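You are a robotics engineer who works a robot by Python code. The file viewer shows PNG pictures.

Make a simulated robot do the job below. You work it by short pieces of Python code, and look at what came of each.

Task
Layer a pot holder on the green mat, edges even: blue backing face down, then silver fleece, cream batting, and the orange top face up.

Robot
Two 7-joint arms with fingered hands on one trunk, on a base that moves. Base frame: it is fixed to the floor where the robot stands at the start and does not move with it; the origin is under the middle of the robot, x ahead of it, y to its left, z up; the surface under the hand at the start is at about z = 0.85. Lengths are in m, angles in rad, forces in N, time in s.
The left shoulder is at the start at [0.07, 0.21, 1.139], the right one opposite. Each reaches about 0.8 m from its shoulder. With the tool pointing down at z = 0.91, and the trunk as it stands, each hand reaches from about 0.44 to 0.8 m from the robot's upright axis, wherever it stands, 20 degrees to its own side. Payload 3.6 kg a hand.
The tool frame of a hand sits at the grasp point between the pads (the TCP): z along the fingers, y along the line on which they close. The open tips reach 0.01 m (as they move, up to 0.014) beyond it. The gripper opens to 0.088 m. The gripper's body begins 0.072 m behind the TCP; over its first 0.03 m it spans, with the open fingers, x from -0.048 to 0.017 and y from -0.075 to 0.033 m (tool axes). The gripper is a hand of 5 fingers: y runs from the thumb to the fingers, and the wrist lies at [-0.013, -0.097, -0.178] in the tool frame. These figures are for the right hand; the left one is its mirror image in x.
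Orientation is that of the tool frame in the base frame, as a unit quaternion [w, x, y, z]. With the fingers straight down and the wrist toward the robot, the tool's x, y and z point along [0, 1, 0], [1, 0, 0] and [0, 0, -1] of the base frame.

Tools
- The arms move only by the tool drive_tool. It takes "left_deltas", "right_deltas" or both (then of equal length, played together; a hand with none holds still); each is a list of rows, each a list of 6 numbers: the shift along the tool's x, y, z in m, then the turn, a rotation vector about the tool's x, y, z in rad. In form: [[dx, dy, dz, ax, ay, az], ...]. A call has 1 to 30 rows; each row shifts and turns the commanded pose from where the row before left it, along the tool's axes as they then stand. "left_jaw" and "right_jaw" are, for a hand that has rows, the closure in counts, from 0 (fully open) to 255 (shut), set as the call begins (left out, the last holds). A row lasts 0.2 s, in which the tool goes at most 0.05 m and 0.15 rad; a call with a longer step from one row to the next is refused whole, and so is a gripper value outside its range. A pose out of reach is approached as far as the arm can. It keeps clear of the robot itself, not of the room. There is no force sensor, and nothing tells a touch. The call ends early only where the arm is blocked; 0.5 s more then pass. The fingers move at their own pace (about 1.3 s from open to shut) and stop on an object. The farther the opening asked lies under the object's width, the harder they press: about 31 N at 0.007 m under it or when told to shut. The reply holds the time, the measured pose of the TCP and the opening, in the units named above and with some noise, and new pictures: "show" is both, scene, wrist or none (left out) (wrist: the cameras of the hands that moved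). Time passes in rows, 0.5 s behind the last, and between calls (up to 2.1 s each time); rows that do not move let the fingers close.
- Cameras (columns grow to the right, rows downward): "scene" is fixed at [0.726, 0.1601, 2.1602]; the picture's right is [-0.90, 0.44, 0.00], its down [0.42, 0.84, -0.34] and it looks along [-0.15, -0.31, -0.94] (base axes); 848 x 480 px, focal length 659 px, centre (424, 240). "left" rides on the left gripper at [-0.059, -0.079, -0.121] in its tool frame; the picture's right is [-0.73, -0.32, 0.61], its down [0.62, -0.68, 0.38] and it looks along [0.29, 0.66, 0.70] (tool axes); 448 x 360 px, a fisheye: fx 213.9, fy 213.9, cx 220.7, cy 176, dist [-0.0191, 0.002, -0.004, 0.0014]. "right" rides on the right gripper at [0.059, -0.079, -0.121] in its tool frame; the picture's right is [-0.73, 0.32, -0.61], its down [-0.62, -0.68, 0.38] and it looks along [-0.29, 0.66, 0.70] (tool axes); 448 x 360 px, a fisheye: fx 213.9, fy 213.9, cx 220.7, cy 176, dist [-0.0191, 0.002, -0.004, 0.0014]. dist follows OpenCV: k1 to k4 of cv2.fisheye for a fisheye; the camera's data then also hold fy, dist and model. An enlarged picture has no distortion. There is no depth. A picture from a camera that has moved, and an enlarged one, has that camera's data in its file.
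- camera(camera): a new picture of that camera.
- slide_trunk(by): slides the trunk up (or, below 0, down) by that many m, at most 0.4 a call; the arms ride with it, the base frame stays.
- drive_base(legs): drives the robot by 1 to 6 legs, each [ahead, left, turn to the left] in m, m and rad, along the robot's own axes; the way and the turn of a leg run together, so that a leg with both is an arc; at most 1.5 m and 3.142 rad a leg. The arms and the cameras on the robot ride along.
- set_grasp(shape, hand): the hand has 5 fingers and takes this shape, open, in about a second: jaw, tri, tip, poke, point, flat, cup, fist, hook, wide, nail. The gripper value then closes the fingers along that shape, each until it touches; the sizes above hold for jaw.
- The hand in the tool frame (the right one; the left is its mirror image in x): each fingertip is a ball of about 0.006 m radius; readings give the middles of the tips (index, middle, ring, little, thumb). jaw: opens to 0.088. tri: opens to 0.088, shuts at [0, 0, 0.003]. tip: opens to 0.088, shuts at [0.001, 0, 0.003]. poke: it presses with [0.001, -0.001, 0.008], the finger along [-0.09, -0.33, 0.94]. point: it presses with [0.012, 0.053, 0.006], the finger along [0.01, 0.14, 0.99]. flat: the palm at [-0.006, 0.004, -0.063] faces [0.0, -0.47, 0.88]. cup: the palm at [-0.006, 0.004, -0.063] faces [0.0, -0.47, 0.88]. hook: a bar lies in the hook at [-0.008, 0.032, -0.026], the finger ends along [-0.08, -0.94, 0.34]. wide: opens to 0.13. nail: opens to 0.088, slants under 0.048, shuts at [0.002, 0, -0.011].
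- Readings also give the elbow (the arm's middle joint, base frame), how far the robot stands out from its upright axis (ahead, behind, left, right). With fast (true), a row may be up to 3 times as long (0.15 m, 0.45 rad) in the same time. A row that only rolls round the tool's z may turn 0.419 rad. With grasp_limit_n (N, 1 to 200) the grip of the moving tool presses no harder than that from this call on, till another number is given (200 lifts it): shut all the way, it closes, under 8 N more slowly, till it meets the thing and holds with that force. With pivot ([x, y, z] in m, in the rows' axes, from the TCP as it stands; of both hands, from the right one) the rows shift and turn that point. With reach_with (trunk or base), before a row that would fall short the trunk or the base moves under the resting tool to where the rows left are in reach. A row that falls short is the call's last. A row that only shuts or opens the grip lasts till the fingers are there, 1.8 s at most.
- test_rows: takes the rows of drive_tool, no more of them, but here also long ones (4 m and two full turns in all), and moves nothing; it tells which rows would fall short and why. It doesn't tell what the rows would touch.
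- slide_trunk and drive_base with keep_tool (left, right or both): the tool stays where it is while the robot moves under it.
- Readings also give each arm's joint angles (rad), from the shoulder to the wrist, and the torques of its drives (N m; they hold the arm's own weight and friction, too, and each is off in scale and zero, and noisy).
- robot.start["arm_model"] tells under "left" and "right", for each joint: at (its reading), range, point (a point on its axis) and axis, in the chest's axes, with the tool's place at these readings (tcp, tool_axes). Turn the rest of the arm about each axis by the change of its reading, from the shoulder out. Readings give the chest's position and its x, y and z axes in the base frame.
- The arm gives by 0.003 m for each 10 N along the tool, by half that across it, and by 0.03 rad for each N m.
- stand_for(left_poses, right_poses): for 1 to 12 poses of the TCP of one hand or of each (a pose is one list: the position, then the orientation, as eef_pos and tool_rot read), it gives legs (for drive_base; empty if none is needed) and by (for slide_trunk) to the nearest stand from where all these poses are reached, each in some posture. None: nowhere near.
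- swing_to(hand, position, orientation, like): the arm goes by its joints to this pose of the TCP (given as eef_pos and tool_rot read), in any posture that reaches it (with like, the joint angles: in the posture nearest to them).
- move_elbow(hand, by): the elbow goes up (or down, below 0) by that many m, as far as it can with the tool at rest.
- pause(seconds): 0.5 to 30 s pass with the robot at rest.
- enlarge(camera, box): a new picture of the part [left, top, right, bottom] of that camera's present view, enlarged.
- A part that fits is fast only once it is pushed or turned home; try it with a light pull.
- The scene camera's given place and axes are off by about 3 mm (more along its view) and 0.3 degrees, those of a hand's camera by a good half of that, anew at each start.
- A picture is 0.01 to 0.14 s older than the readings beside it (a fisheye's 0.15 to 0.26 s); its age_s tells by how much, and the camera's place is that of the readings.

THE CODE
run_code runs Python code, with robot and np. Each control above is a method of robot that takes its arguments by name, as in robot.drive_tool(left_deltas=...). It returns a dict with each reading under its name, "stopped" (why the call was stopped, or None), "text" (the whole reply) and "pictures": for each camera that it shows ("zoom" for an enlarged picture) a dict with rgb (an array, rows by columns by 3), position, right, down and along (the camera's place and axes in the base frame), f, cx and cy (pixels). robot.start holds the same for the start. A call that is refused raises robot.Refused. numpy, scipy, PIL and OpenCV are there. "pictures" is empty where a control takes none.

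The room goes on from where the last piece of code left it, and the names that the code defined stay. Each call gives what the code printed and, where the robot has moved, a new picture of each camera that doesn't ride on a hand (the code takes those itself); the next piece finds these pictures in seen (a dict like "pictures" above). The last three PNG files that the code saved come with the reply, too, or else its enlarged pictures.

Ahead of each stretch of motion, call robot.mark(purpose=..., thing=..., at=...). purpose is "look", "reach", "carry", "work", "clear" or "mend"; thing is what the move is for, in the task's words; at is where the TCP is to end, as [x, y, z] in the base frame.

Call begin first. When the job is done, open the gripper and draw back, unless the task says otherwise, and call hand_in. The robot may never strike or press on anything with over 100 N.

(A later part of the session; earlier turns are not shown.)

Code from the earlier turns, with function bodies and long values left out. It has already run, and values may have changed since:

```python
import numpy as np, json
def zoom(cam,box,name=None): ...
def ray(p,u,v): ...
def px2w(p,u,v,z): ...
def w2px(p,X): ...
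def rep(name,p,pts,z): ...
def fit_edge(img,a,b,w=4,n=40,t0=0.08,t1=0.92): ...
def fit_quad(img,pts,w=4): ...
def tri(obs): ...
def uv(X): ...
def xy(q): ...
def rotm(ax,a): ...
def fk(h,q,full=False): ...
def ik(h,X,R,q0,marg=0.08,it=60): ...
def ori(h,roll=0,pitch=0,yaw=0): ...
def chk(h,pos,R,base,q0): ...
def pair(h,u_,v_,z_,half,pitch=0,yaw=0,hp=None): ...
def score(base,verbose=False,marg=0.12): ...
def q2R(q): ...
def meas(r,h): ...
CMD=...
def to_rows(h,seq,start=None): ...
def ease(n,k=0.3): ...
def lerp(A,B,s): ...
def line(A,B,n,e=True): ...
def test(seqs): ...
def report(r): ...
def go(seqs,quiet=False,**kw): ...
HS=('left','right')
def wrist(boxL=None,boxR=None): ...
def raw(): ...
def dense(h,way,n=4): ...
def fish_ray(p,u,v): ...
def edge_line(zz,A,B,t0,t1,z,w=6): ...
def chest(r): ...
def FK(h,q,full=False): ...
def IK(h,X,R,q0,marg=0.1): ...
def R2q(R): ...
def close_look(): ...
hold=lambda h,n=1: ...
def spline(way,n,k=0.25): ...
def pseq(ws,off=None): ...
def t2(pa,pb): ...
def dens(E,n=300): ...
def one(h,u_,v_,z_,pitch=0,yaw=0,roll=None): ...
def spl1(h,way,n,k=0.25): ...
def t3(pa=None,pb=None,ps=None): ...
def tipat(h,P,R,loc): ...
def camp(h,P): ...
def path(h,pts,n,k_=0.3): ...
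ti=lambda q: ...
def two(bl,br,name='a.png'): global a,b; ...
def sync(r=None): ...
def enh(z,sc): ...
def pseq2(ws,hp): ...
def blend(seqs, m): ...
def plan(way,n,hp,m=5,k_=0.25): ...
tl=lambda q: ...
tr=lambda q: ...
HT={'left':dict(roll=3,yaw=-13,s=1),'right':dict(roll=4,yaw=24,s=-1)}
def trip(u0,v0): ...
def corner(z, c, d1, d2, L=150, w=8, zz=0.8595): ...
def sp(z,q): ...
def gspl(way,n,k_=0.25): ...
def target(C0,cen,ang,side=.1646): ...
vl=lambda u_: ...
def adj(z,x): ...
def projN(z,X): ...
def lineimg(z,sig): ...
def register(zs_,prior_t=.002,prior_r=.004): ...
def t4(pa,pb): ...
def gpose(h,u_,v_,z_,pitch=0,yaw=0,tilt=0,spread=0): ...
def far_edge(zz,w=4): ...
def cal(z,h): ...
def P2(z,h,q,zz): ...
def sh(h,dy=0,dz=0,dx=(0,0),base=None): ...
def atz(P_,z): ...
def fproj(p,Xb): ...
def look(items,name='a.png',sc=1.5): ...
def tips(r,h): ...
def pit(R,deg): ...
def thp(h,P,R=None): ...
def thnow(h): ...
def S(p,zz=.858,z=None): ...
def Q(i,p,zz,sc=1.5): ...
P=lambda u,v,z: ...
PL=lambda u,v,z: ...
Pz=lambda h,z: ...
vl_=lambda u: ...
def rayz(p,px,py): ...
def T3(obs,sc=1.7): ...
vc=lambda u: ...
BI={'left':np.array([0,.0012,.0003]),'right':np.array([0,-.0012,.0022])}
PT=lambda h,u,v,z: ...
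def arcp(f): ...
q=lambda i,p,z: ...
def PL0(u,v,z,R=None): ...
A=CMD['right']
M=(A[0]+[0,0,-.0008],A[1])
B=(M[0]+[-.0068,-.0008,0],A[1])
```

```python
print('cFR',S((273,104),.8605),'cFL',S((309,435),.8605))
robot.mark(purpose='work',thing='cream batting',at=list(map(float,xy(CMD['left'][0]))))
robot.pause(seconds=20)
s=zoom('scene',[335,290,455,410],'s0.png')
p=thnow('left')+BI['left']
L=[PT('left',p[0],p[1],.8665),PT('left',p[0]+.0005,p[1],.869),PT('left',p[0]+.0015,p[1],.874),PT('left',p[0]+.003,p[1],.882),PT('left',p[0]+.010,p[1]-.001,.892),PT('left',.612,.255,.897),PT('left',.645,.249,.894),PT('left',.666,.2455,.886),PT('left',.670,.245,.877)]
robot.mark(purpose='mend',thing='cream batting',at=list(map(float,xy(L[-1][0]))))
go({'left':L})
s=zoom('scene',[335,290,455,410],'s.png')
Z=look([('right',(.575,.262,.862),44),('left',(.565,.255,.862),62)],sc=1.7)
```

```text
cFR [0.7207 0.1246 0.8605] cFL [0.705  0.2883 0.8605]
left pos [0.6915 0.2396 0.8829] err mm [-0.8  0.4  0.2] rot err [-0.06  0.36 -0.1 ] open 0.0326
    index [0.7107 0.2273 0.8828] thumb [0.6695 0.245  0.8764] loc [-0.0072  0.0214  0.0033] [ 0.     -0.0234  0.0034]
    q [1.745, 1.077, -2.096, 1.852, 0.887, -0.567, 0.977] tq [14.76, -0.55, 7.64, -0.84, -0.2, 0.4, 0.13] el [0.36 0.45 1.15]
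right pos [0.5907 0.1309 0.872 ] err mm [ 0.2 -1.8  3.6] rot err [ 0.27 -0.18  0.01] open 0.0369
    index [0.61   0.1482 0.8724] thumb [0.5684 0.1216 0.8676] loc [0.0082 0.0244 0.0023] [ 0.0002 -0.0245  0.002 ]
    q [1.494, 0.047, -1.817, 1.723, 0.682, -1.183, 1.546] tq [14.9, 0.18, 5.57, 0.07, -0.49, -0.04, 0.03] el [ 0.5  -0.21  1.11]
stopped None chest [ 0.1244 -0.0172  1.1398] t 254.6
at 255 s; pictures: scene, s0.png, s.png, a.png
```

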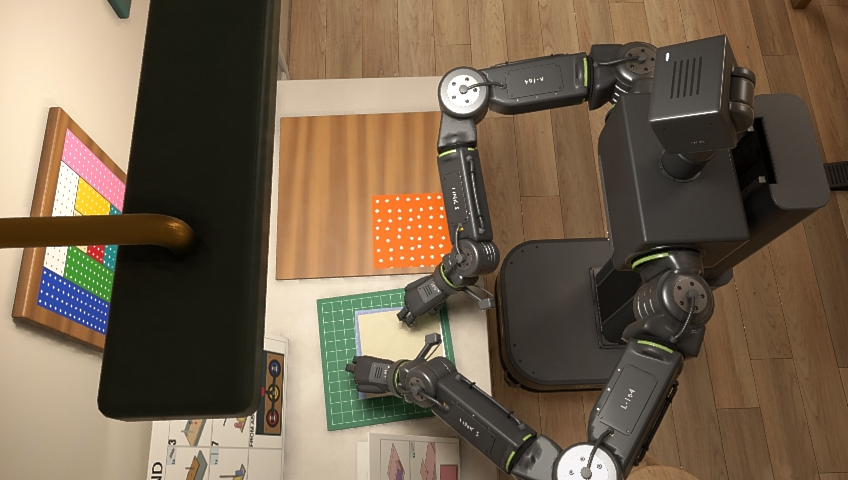

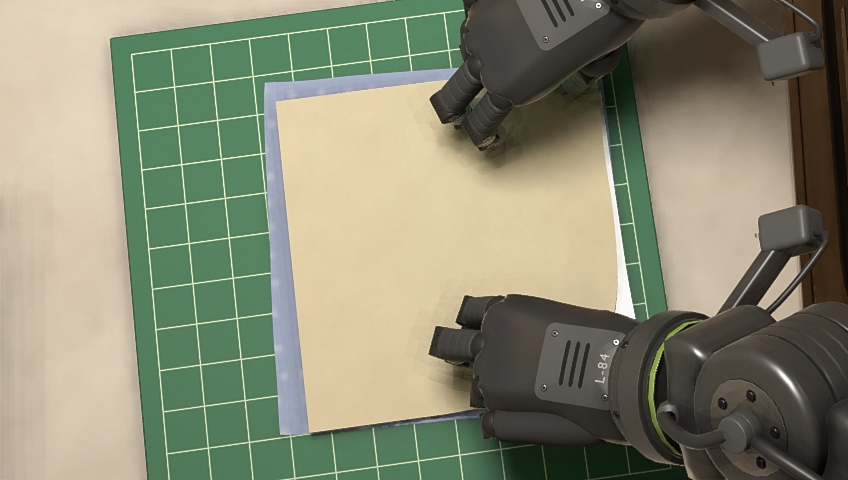

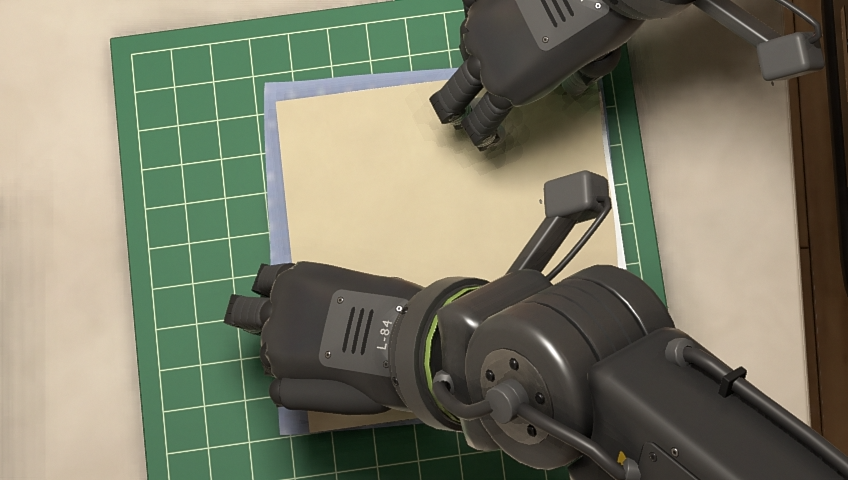

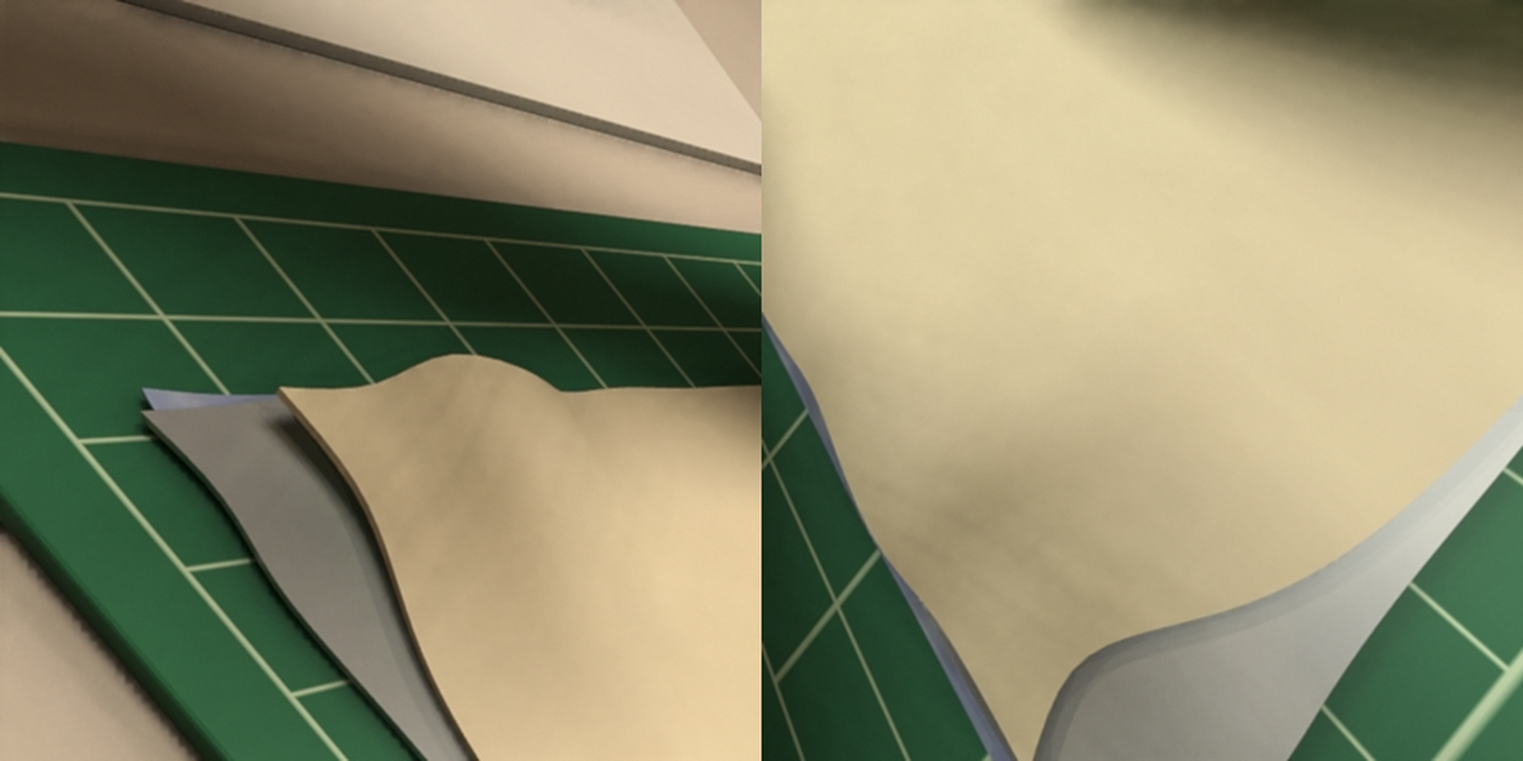

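```python
print('cFR',S((276,101),.8605),'cFL',S((309,432),.8605),'cNL',q(0,(279,387),.865),'sNL',q(0,(143,411),.859))
L=[PT('left',.670,.245,z) for z in (.870,.8662,.8650)]
L+=line(L[-1],PT('left',.6755,.2405,.8650),6)
go({'left':L})
s=zoom('scene',[335,290,455,410],'s.png')
Z=look([('right',(.575,.262,.862),44),('left',(.555,.255,.862),62)],sc=1.7)
```

```text
cFR [0.7191 0.1231 0.8605] cFL [0.705  0.2869 0.8605] cNL [0.5537 0.2723 0.865 ] sNL [0.54   0.2736 0.859 ]
left pos [0.6976 0.2366 0.8728] err mm [-0.2  1.9  2.1] rot err [-0.06  0.36 -0.1 ] open 0.0327
    index [0.7168 0.2243 0.8727] thumb [0.676  0.2414 0.8674] loc [-0.0072  0.0214  0.0033] [-0.0004 -0.0226  0.0024]
    q [1.705, 1.049, -2.082, 1.82, 0.855, -0.555, 1.004] tq [14.36, -1.61, 6.62, -1.49, -0.14, 0.5, 0.08] el [0.37 0.45 1.15]
right pos [0.5907 0.131  0.8718] err mm [ 0.2 -1.7  3.4] rot err [ 0.33 -0.33  0.01] open 0.0378
    index [0.6099 0.1483 0.8723] thumb [0.5684 0.1217 0.8673] loc [0.0082 0.0244 0.0023] [ 0.0002 -0.0245  0.002 ]
    q [1.494, 0.047, -1.817, 1.721, 0.681, -1.183, 1.548] tq [15.79, -0.11, 5.92, 0.15, -0.43, -0.1, 0.04] el [ 0.5  -0.21  1.11]
stopped None chest [ 0.1241 -0.0172  1.1398] t 257.0
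at 257 s; pictures: scene, s.png, a.png
```

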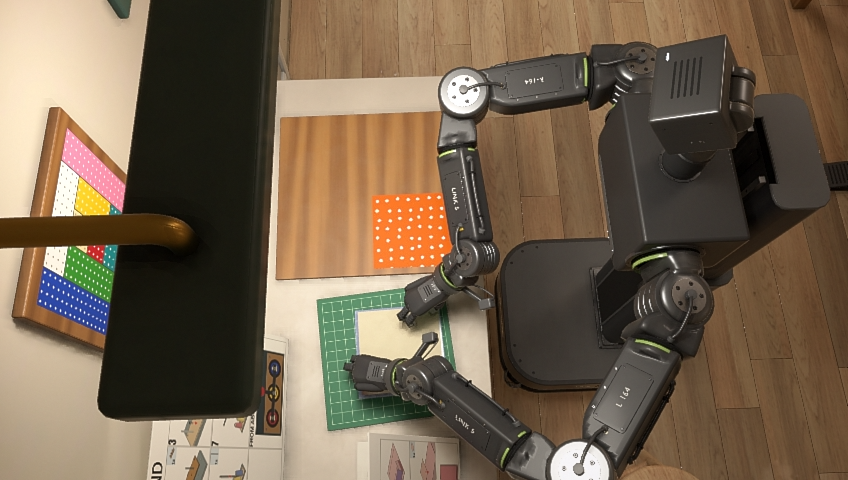

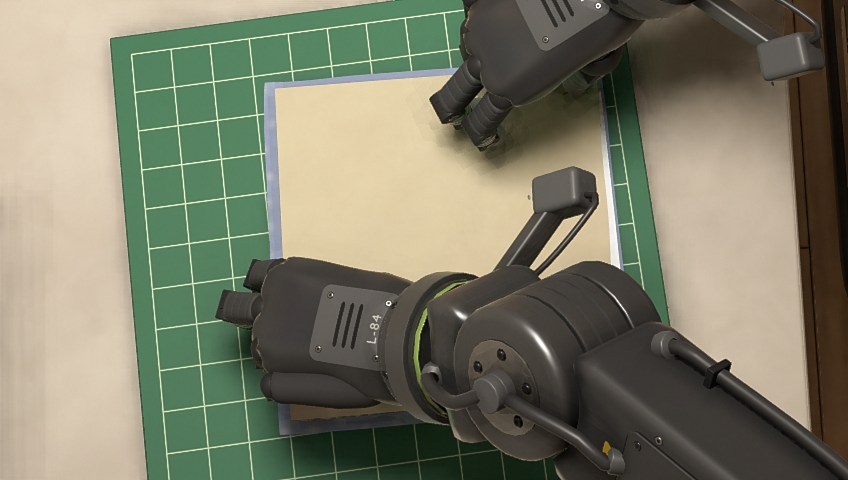

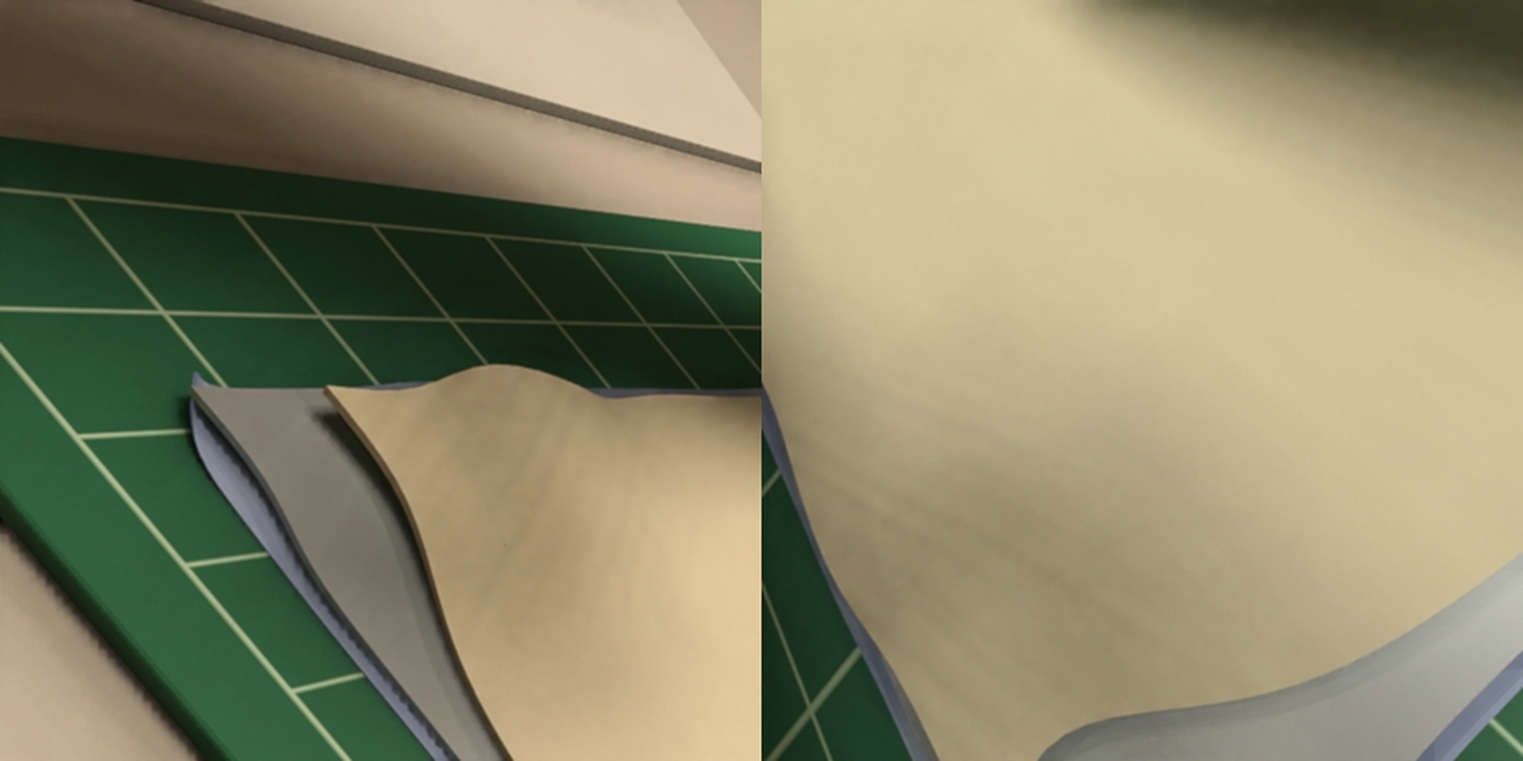

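```python
print('cFR',S((275,89),.8605),'cFL',S((291,420),.8605),'cNL',q(0,(326,387),.865),'sNL',q(0,(192,389),.861))
s2=zoom('scene',[360,370,420,410],'s2.png')
Z=look([('right',(.555,.272,.862),20),('left',(.55,.27,.862),45)],sc=1.7)
```

```text
cFR [0.7196 0.1169 0.8605] cFL [0.7136 0.2808 0.8605] cNL [0.5594 0.2726 0.865 ] sNL [0.5459 0.2754 0.861 ]
at 257 s; pictures: s2.png, a.png
```

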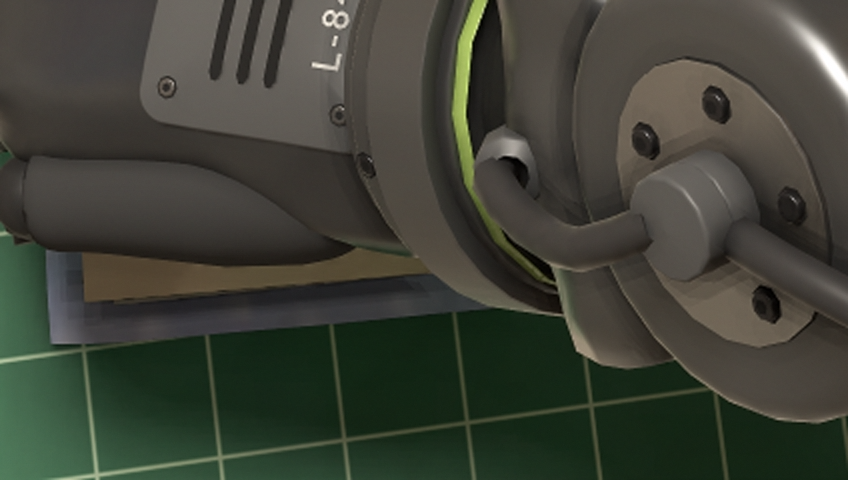

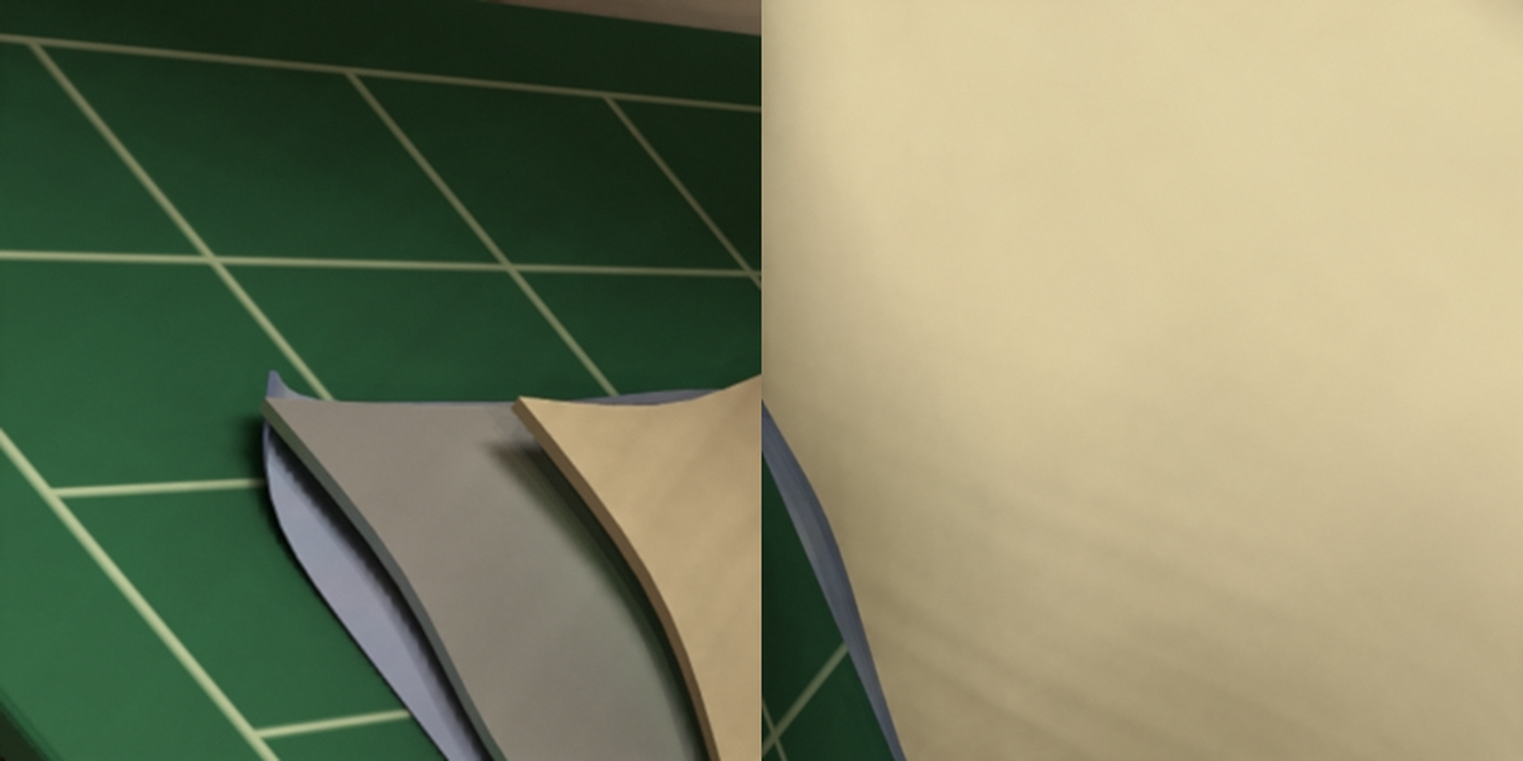

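```python
SEQ={}
for h,du in (('left',-.03),('right',-.005)):
    X,R=CMD[h]
    SEQ[h]=[(X+[0,0,.002],R),(X+[0,0,.008],R),(X+[0,-.001,.024],R),(X+[du*.3,-.014,.042],R),(X+[du,-.042,.053],R)]
robot.mark(purpose='clear',thing='cream batting',at=list(map(float,xy(SEQ['right'][-1][0]))))
go(SEQ)
s=zoom('scene',[335,290,455,410],'s.png')
sb=zoom('scene',[350,180,480,280],'sb.png')
```

```text
left pos [0.6673 0.1924 0.9244] err mm [-0.5 -0.3  0.7] rot err [-0.05  0.2  -0.1 ] open 0.0312
    index [0.6865 0.1801 0.9243] thumb [0.6455 0.1982 0.9186] loc [-0.0072  0.0214  0.0033] [ 0.0005 -0.0231  0.0026]
    q [1.792, 1.066, -2.018, 2.028, 0.864, -0.759, 1.089] tq [14.19, -2.45, 7.26, -1.48, -0.33, 0.43, 0.17] el [0.36 0.45 1.17]
right pos [0.5873 0.0894 0.9239] err mm [ 1.7 -1.3  2.5] rot err [ 0.47 -0.27  0.18] open 0.036
    index [0.6064 0.1067 0.9244] thumb [0.5645 0.0806 0.9179] loc [0.0082 0.0244 0.0023] [ 0.0009 -0.0249  0.0035]
    q [1.592, 0.197, -1.752, 1.913, 0.768, -1.241, 1.518] tq [16.19, -0.52, 6.83, -0.21, -0.5, -0.02, 0.0] el [ 0.5  -0.26  1.14]
stopped None chest [ 0.1252 -0.0169  1.1413] t 259.2
at 259 s; pictures: scene, s.png, sb.png
```

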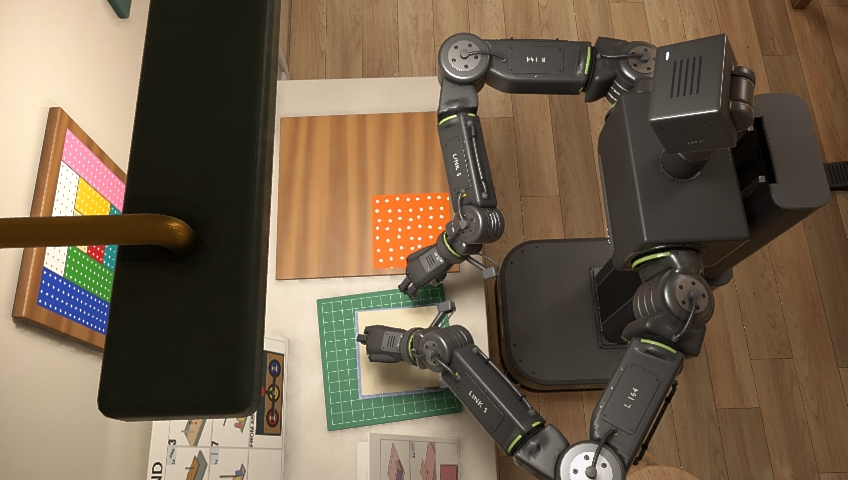

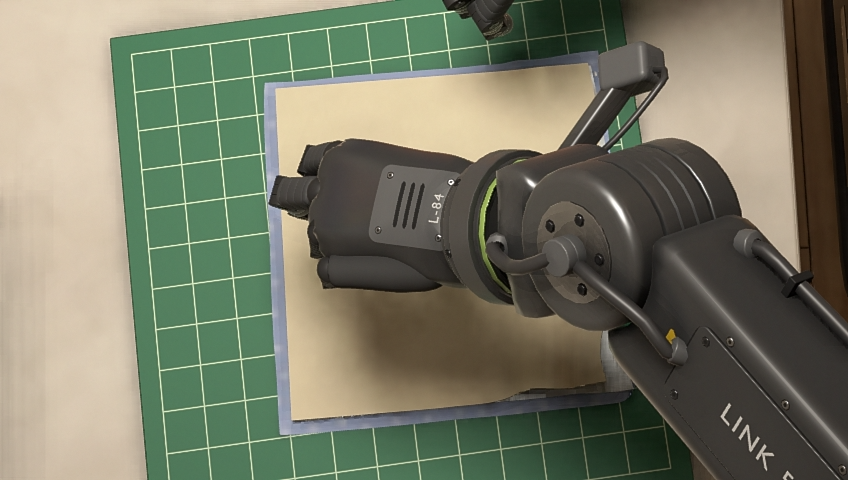

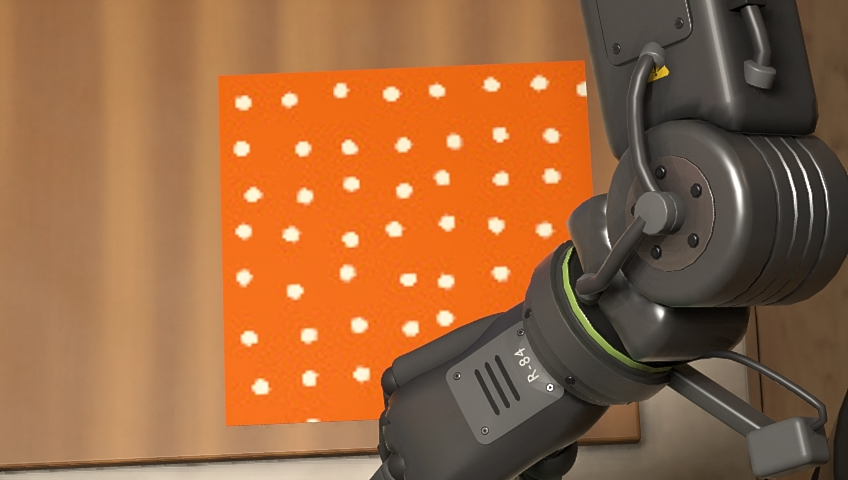

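```python
for nm,p in [('oFR',(219,75)),('oNR',(585,60)),('oFL',(227,426))]: print(nm,S(p,.858,sb))
U0,V0=.5482,-.0562
Pz=lambda h,z: pair(h,U0,V0,z,.0615,0,0,HT)
SEQ={}
ts=[.10,.24,.41,.58,.74,.87,.96,1.0]
for h,zz in (('left',(.879,.871,.8665,.8645)),('right',(.878,.870,.8652,.8632))):
    A=CMD[h]; B=Pz(h,.891)
    SEQ[h]=[]
    for t_ in ts:
        X,R=lerp(A,B,t_); SEQ[h].append((X+[0,0,.010*np.sin(np.pi*t_)],R))
    SEQ[h]+=[Pz(h,z) for z in zz]
G0={h:[SEQ[h][-1][0]+[0,-.003 if h=='left' else .005,0],SEQ[h][-1][1]] for h in HS}
mid=(G0['left'][0]+G0['right'][0])/2
Wt=[(mid[0],mid[1],mid[2],0,0,0,0),(mid[0]+.008,mid[1],.918,6,0,0,0),(.585,mid[1],.97,9,0,0,0),(.61,-.04,1.02,10,0,0,0),(.64,.04,1.042,10,.5,0,0),(.68,.145,1.042,10,1.6,0,0),(.715,.199,1.025,10,2.4,0,0)]
St=gspl(Wt,14)
t=test({h:SEQ[h]+St[h] for h in HS})
if 'every row' in t['text']:
    robot.mark(purpose='reach',thing='orange top',at=list(map(float,xy(SEQ['left'][-1][0]))))
    go(SEQ,left_jaw=170,right_jaw=170)
    s=zoom('scene',[335,290,455,410],'s.png')
    Z=look([('right',(.543,.005,.860),40),('left',(.543,.005,.860),48),('left',(.543,-.118,.860),40),('right',(.543,-.118,.860),48)])
```

```text
oFR [ 0.6858 -0.1393  0.858 ]
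oNR [ 0.5214 -0.1393  0.858 ]
oFL [0.6853 0.0257 0.858 ]
every row is in reach
left fingertips at the last pose, as now bent (base frame): [[0.769, -0.071, 1.026], [0.777, -0.058, 1.026], [0.756, -0.026, 1.07], [0.761, -0.018, 1.076], [0.737, -0.039, 1.019]]
right fingertips at the last pose, as now bent (base frame): [[0.736, -0.151, 1.028], [0.738, -0.166, 1.028], [0.7, -0.182, 1.071], [0.699, -0.192, 1.077], [0.689, -0.162, 1.02]]
left pos [0.5466 0.0032 0.867 ] err mm [-1.6 -2.1  2.5] rot err [ 0.02 -0.05 -0.05] open 0.0291
    index [ 0.5646 -0.009   0.8635] thumb [0.5266 0.0077 0.8645] loc [-0.0077  0.0203  0.0039] [ 0.     -0.0205  0.0025]
    q [1.674, 0.515, -2.005, 2.234, 0.707, -1.211, 1.775] tq [12.39, 0.8, 2.7, -0.32, 0.53, 0.13, 0.04] el [0.47 0.32 1.15]
right pos [ 0.5482 -0.1188  0.8685] err mm [ 0.  -1.1  5.3] rot err [ 0.26 -0.07 -0.12] open 0.0294
    index [ 0.5642 -0.1043  0.8665] thumb [ 0.5289 -0.1268  0.8659] loc [0.0066 0.0205 0.0026] [ 0.0003 -0.0209  0.0026]
    q [1.6, 0.904, -1.953, 2.309, 0.705, -0.965, 1.319] tq [8.24, -1.1, 1.39, 0.2, 0.38, -0.19, -0.12] el [ 0.4  -0.45  1.13]
stopped None chest [ 0.1226 -0.0189  1.1348] t 262.1
at 262 s; pictures: scene, s.png, a.png
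```

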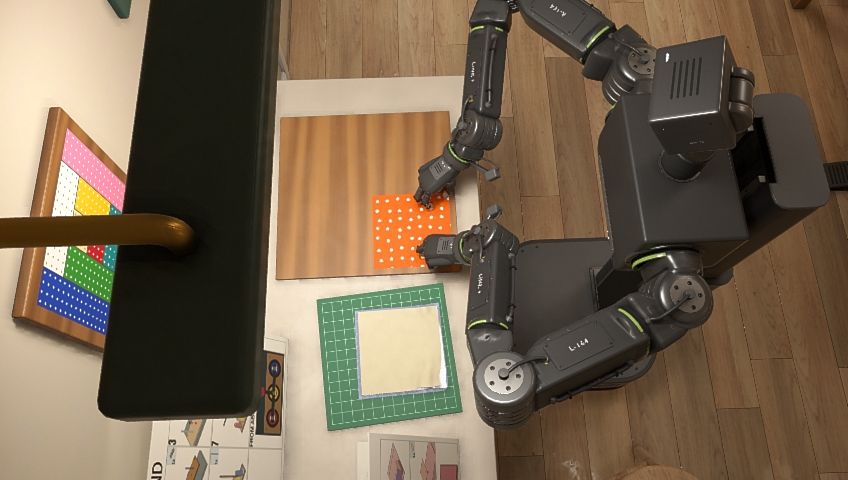

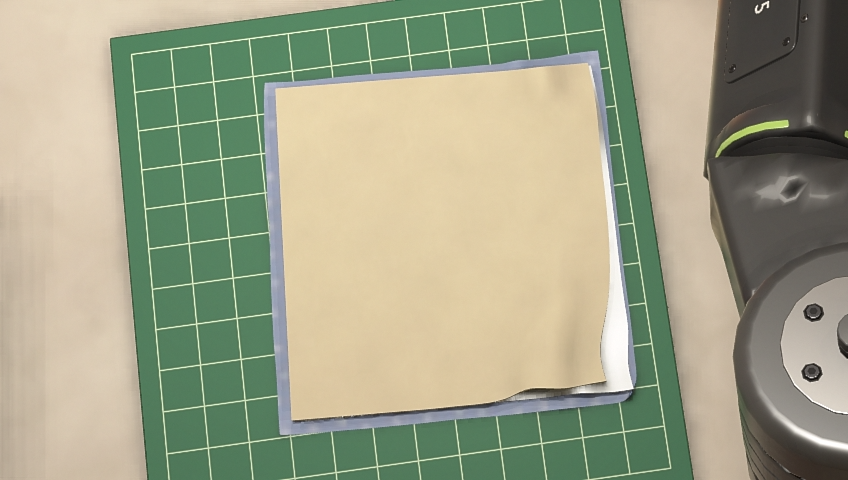

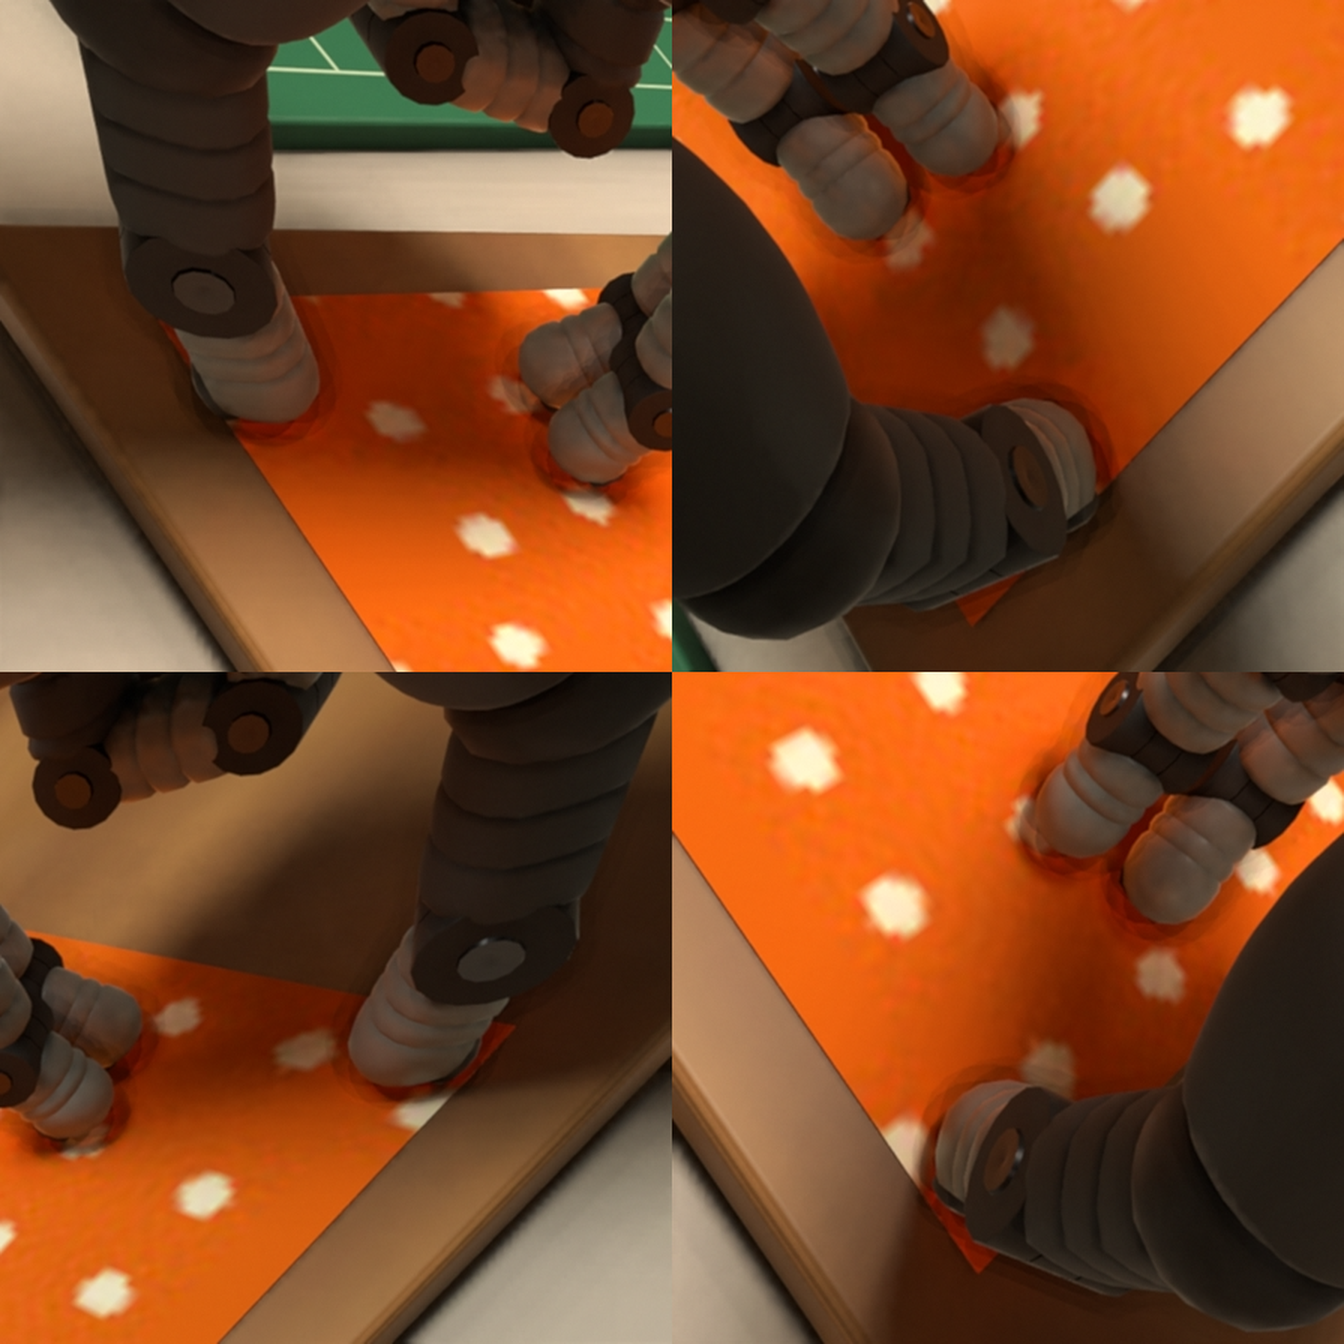

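```python
for nm,p,zz in [('cFR',(276,89),.8605),('cFL',(292,420),.8605),('cNR',(589,64),.861),('cNL',(605,381),.865),('sNL',(633,390),.861),('bFR',(264,83),.856),('bFL',(279,435),.856),('bNR',(598,52),.856),('c near mid',(609,240),.861)]: print(nm,S(p,zz))
SEQ={}
for h,dv in (('left',-.003),('right',.005)):
    A=CMD[h]; B=(A[0]+[0,dv,0],A[1])
    SEQ[h]=line(A,B,4)+[B]*2
robot.mark(purpose='reach',thing='orange top',at=list(map(float,xy(SEQ['left'][-1][0]))))
go(SEQ,left_jaw=255,right_jaw=255,grasp_limit_n=10)
sb=zoom('scene',[350,180,480,280],'sb.png')
Z=look([('right',(.548,.003,.866),40),('left',(.548,.003,.866),48),('left',(.548,-.113,.866),40),('right',(.548,-.113,.866),48)])
```

```text
cFR [0.7191 0.1169 0.8605]
cFL [0.7131 0.2809 0.8605]
cNR [0.5608 0.1112 0.861 ]
cNL [0.5612 0.2697 0.865 ]
sNL [0.5478 0.2741 0.861 ]
bFR [0.7255 0.1124 0.856 ]
bFL [0.7199 0.2872 0.856 ]
bNR [0.5558 0.1039 0.856 ]
c near mid [0.5555 0.2008 0.861 ]
left pos [0.5485 0.0014 0.8683] err mm [ 0.3 -0.9  3.8] rot err [ 0.02 -0.05 -0.05] open 0.0001
    index [ 0.547  -0.0069  0.866 ] thumb [0.5413 0.0041 0.8636] loc [-0.0082  0.0004  0.0027] [ 0.0013 -0.0076  0.0046]
    q [1.674, 0.506, -2.0, 2.229, 0.712, -1.215, 1.775] tq [11.76, 1.87, 1.46, -0.46, 0.81, -0.06, -0.03] el [0.47 0.31 1.15]
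right pos [ 0.5496 -0.1142  0.8683] err mm [ 1.4 -1.5  5.1] rot err [ 0.18 -0.28 -0.05] open 0.0
    index [ 0.5464 -0.107   0.8665] thumb [ 0.5412 -0.1184  0.8649] loc [0.0077 0.     0.0024] [-0.0007 -0.0094  0.0033]
    q [1.597, 0.885, -1.944, 2.306, 0.705, -0.977, 1.33] tq [5.62, -0.17, -0.48, 0.49, 0.91, -0.47, -0.05] el [ 0.4  -0.45  1.13]
stopped None chest [ 0.1225 -0.0188  1.1346] t 263.9
at 265 s; pictures: scene, sb.png, a.png
```

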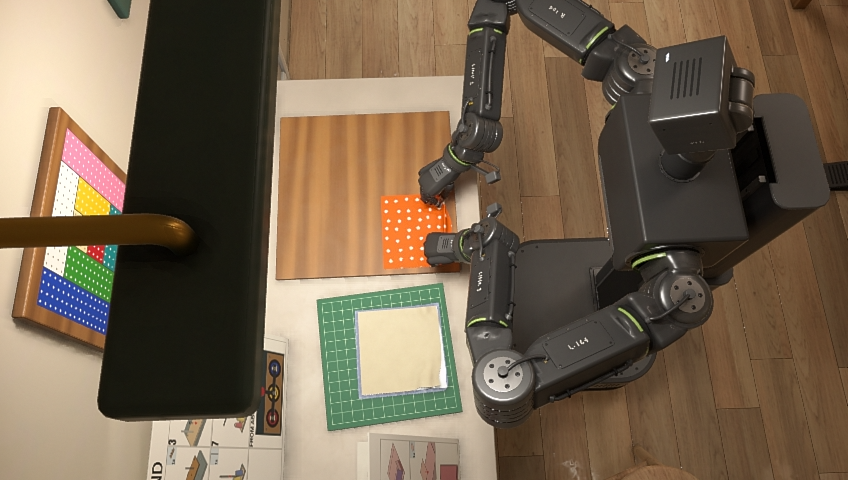

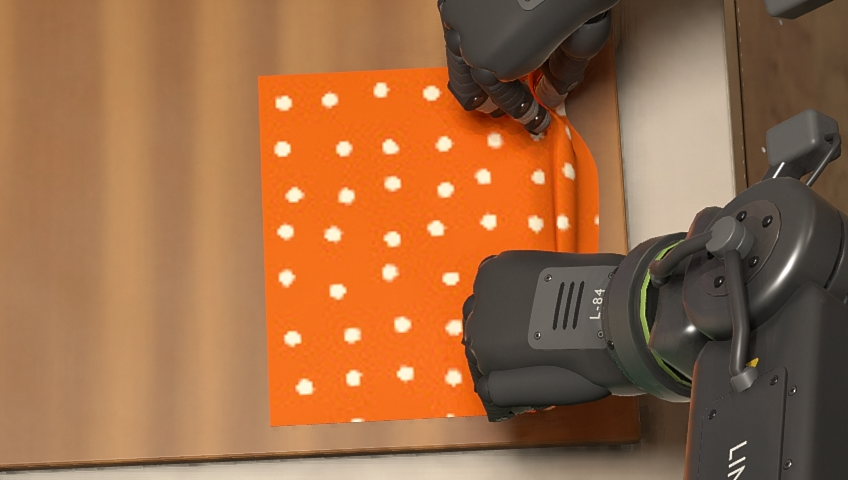

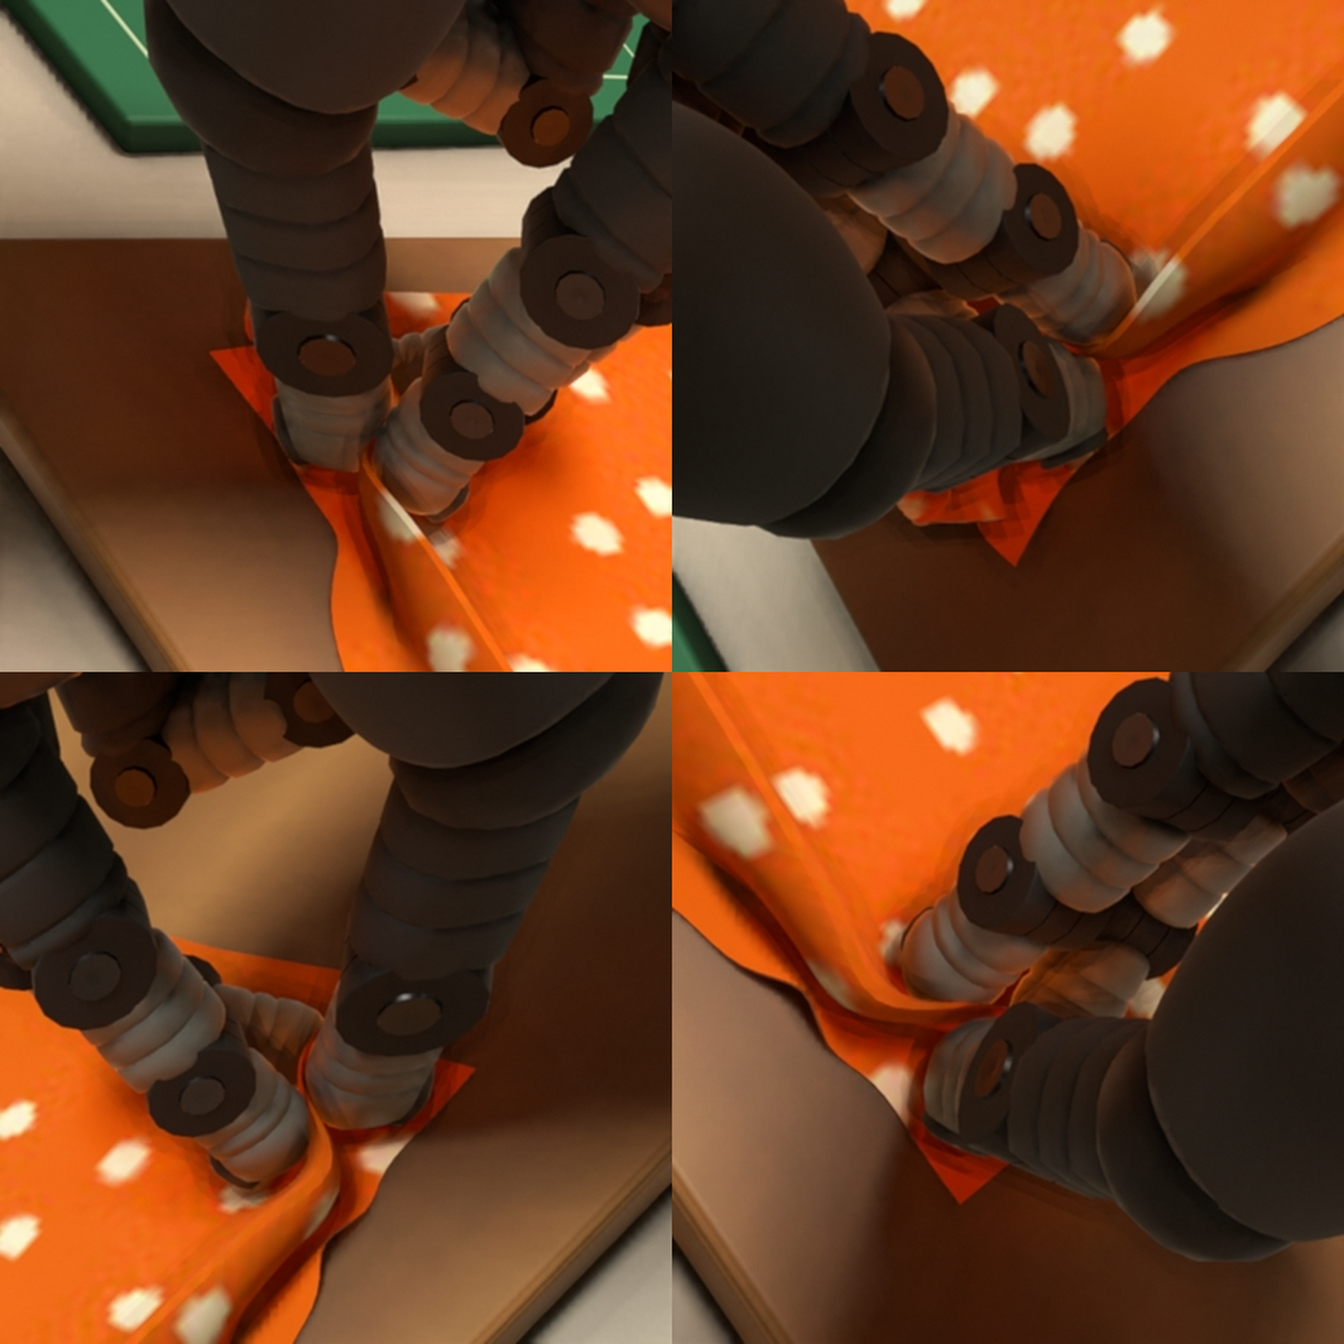

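```python
C0=(uv(px2w(sb,258,76,.858)),uv(px2w(sb,271,426,.858))); print(C0)
G0={h:[CMD[h][0].copy(),CMD[h][1].copy()] for h in HS}
mid=(G0['left'][0]+G0['right'][0])/2; print(mid)
SEQ=gspl([(mid[0],mid[1],mid[2],0,0,0,0),(mid[0]+.001,mid[1],.877,1.2,0,0,0),(mid[0]+.012,mid[1],.918,6,0,0,0)],6)
robot.mark(purpose='carry',thing='orange top',at=list(map(float,xy(SEQ['left'][-1][0]))))
go(SEQ)
sb=zoom('scene',[350,180,480,280],'sb.png')
Z=look([('right',(.56,.003,.915),45),('left',(.56,.003,.915),55),('left',(.56,-.113,.915),45),('right',(.56,-.113,.915),55)])
```

```text
(array([ 0.6683, -0.1381,  0.858 ]), array([0.6664, 0.0265, 0.858 ]))
[ 0.5482 -0.0552  0.8639]
left pos [0.5596 0.0031 0.9188] err mm [-0.5  0.8  0.2] rot err [-0.19  0.31  0.04] open 0.0001
    index [ 0.5584 -0.0051  0.9164] thumb [0.5534 0.0063 0.9155] loc [-0.0082  0.0004  0.0027] [ 0.0018 -0.0071  0.0026]
    q [1.815, 0.515, -1.993, 2.29, 0.744, -1.241, 1.803] tq [15.49, 0.54, 5.65, -1.44, -0.45, -0.11, 0.08] el [0.47 0.32 1.19]
right pos [ 0.5587 -0.1126  0.9176] err mm [-1.6  0.1  0.2] rot err [ 0.35 -0.24 -0.14] open 0.0
    index [ 0.554  -0.1053  0.9155] thumb [ 0.5499 -0.1156  0.9134] loc [ 0.0085 -0.0015  0.0022] [ 0.0007 -0.0096  0.0033]
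    q [1.686, 0.909, -1.895, 2.374, 0.719, -1.038, 1.335] tq [12.23, -0.65, 5.62, 0.17, -0.48, -0.14, 0.0] el [ 0.4  -0.45  1.15]
stopped None chest [ 0.1241 -0.0182  1.136 ] t 267.6
at 269 s; pictures: scene, sb.png, a.png
```

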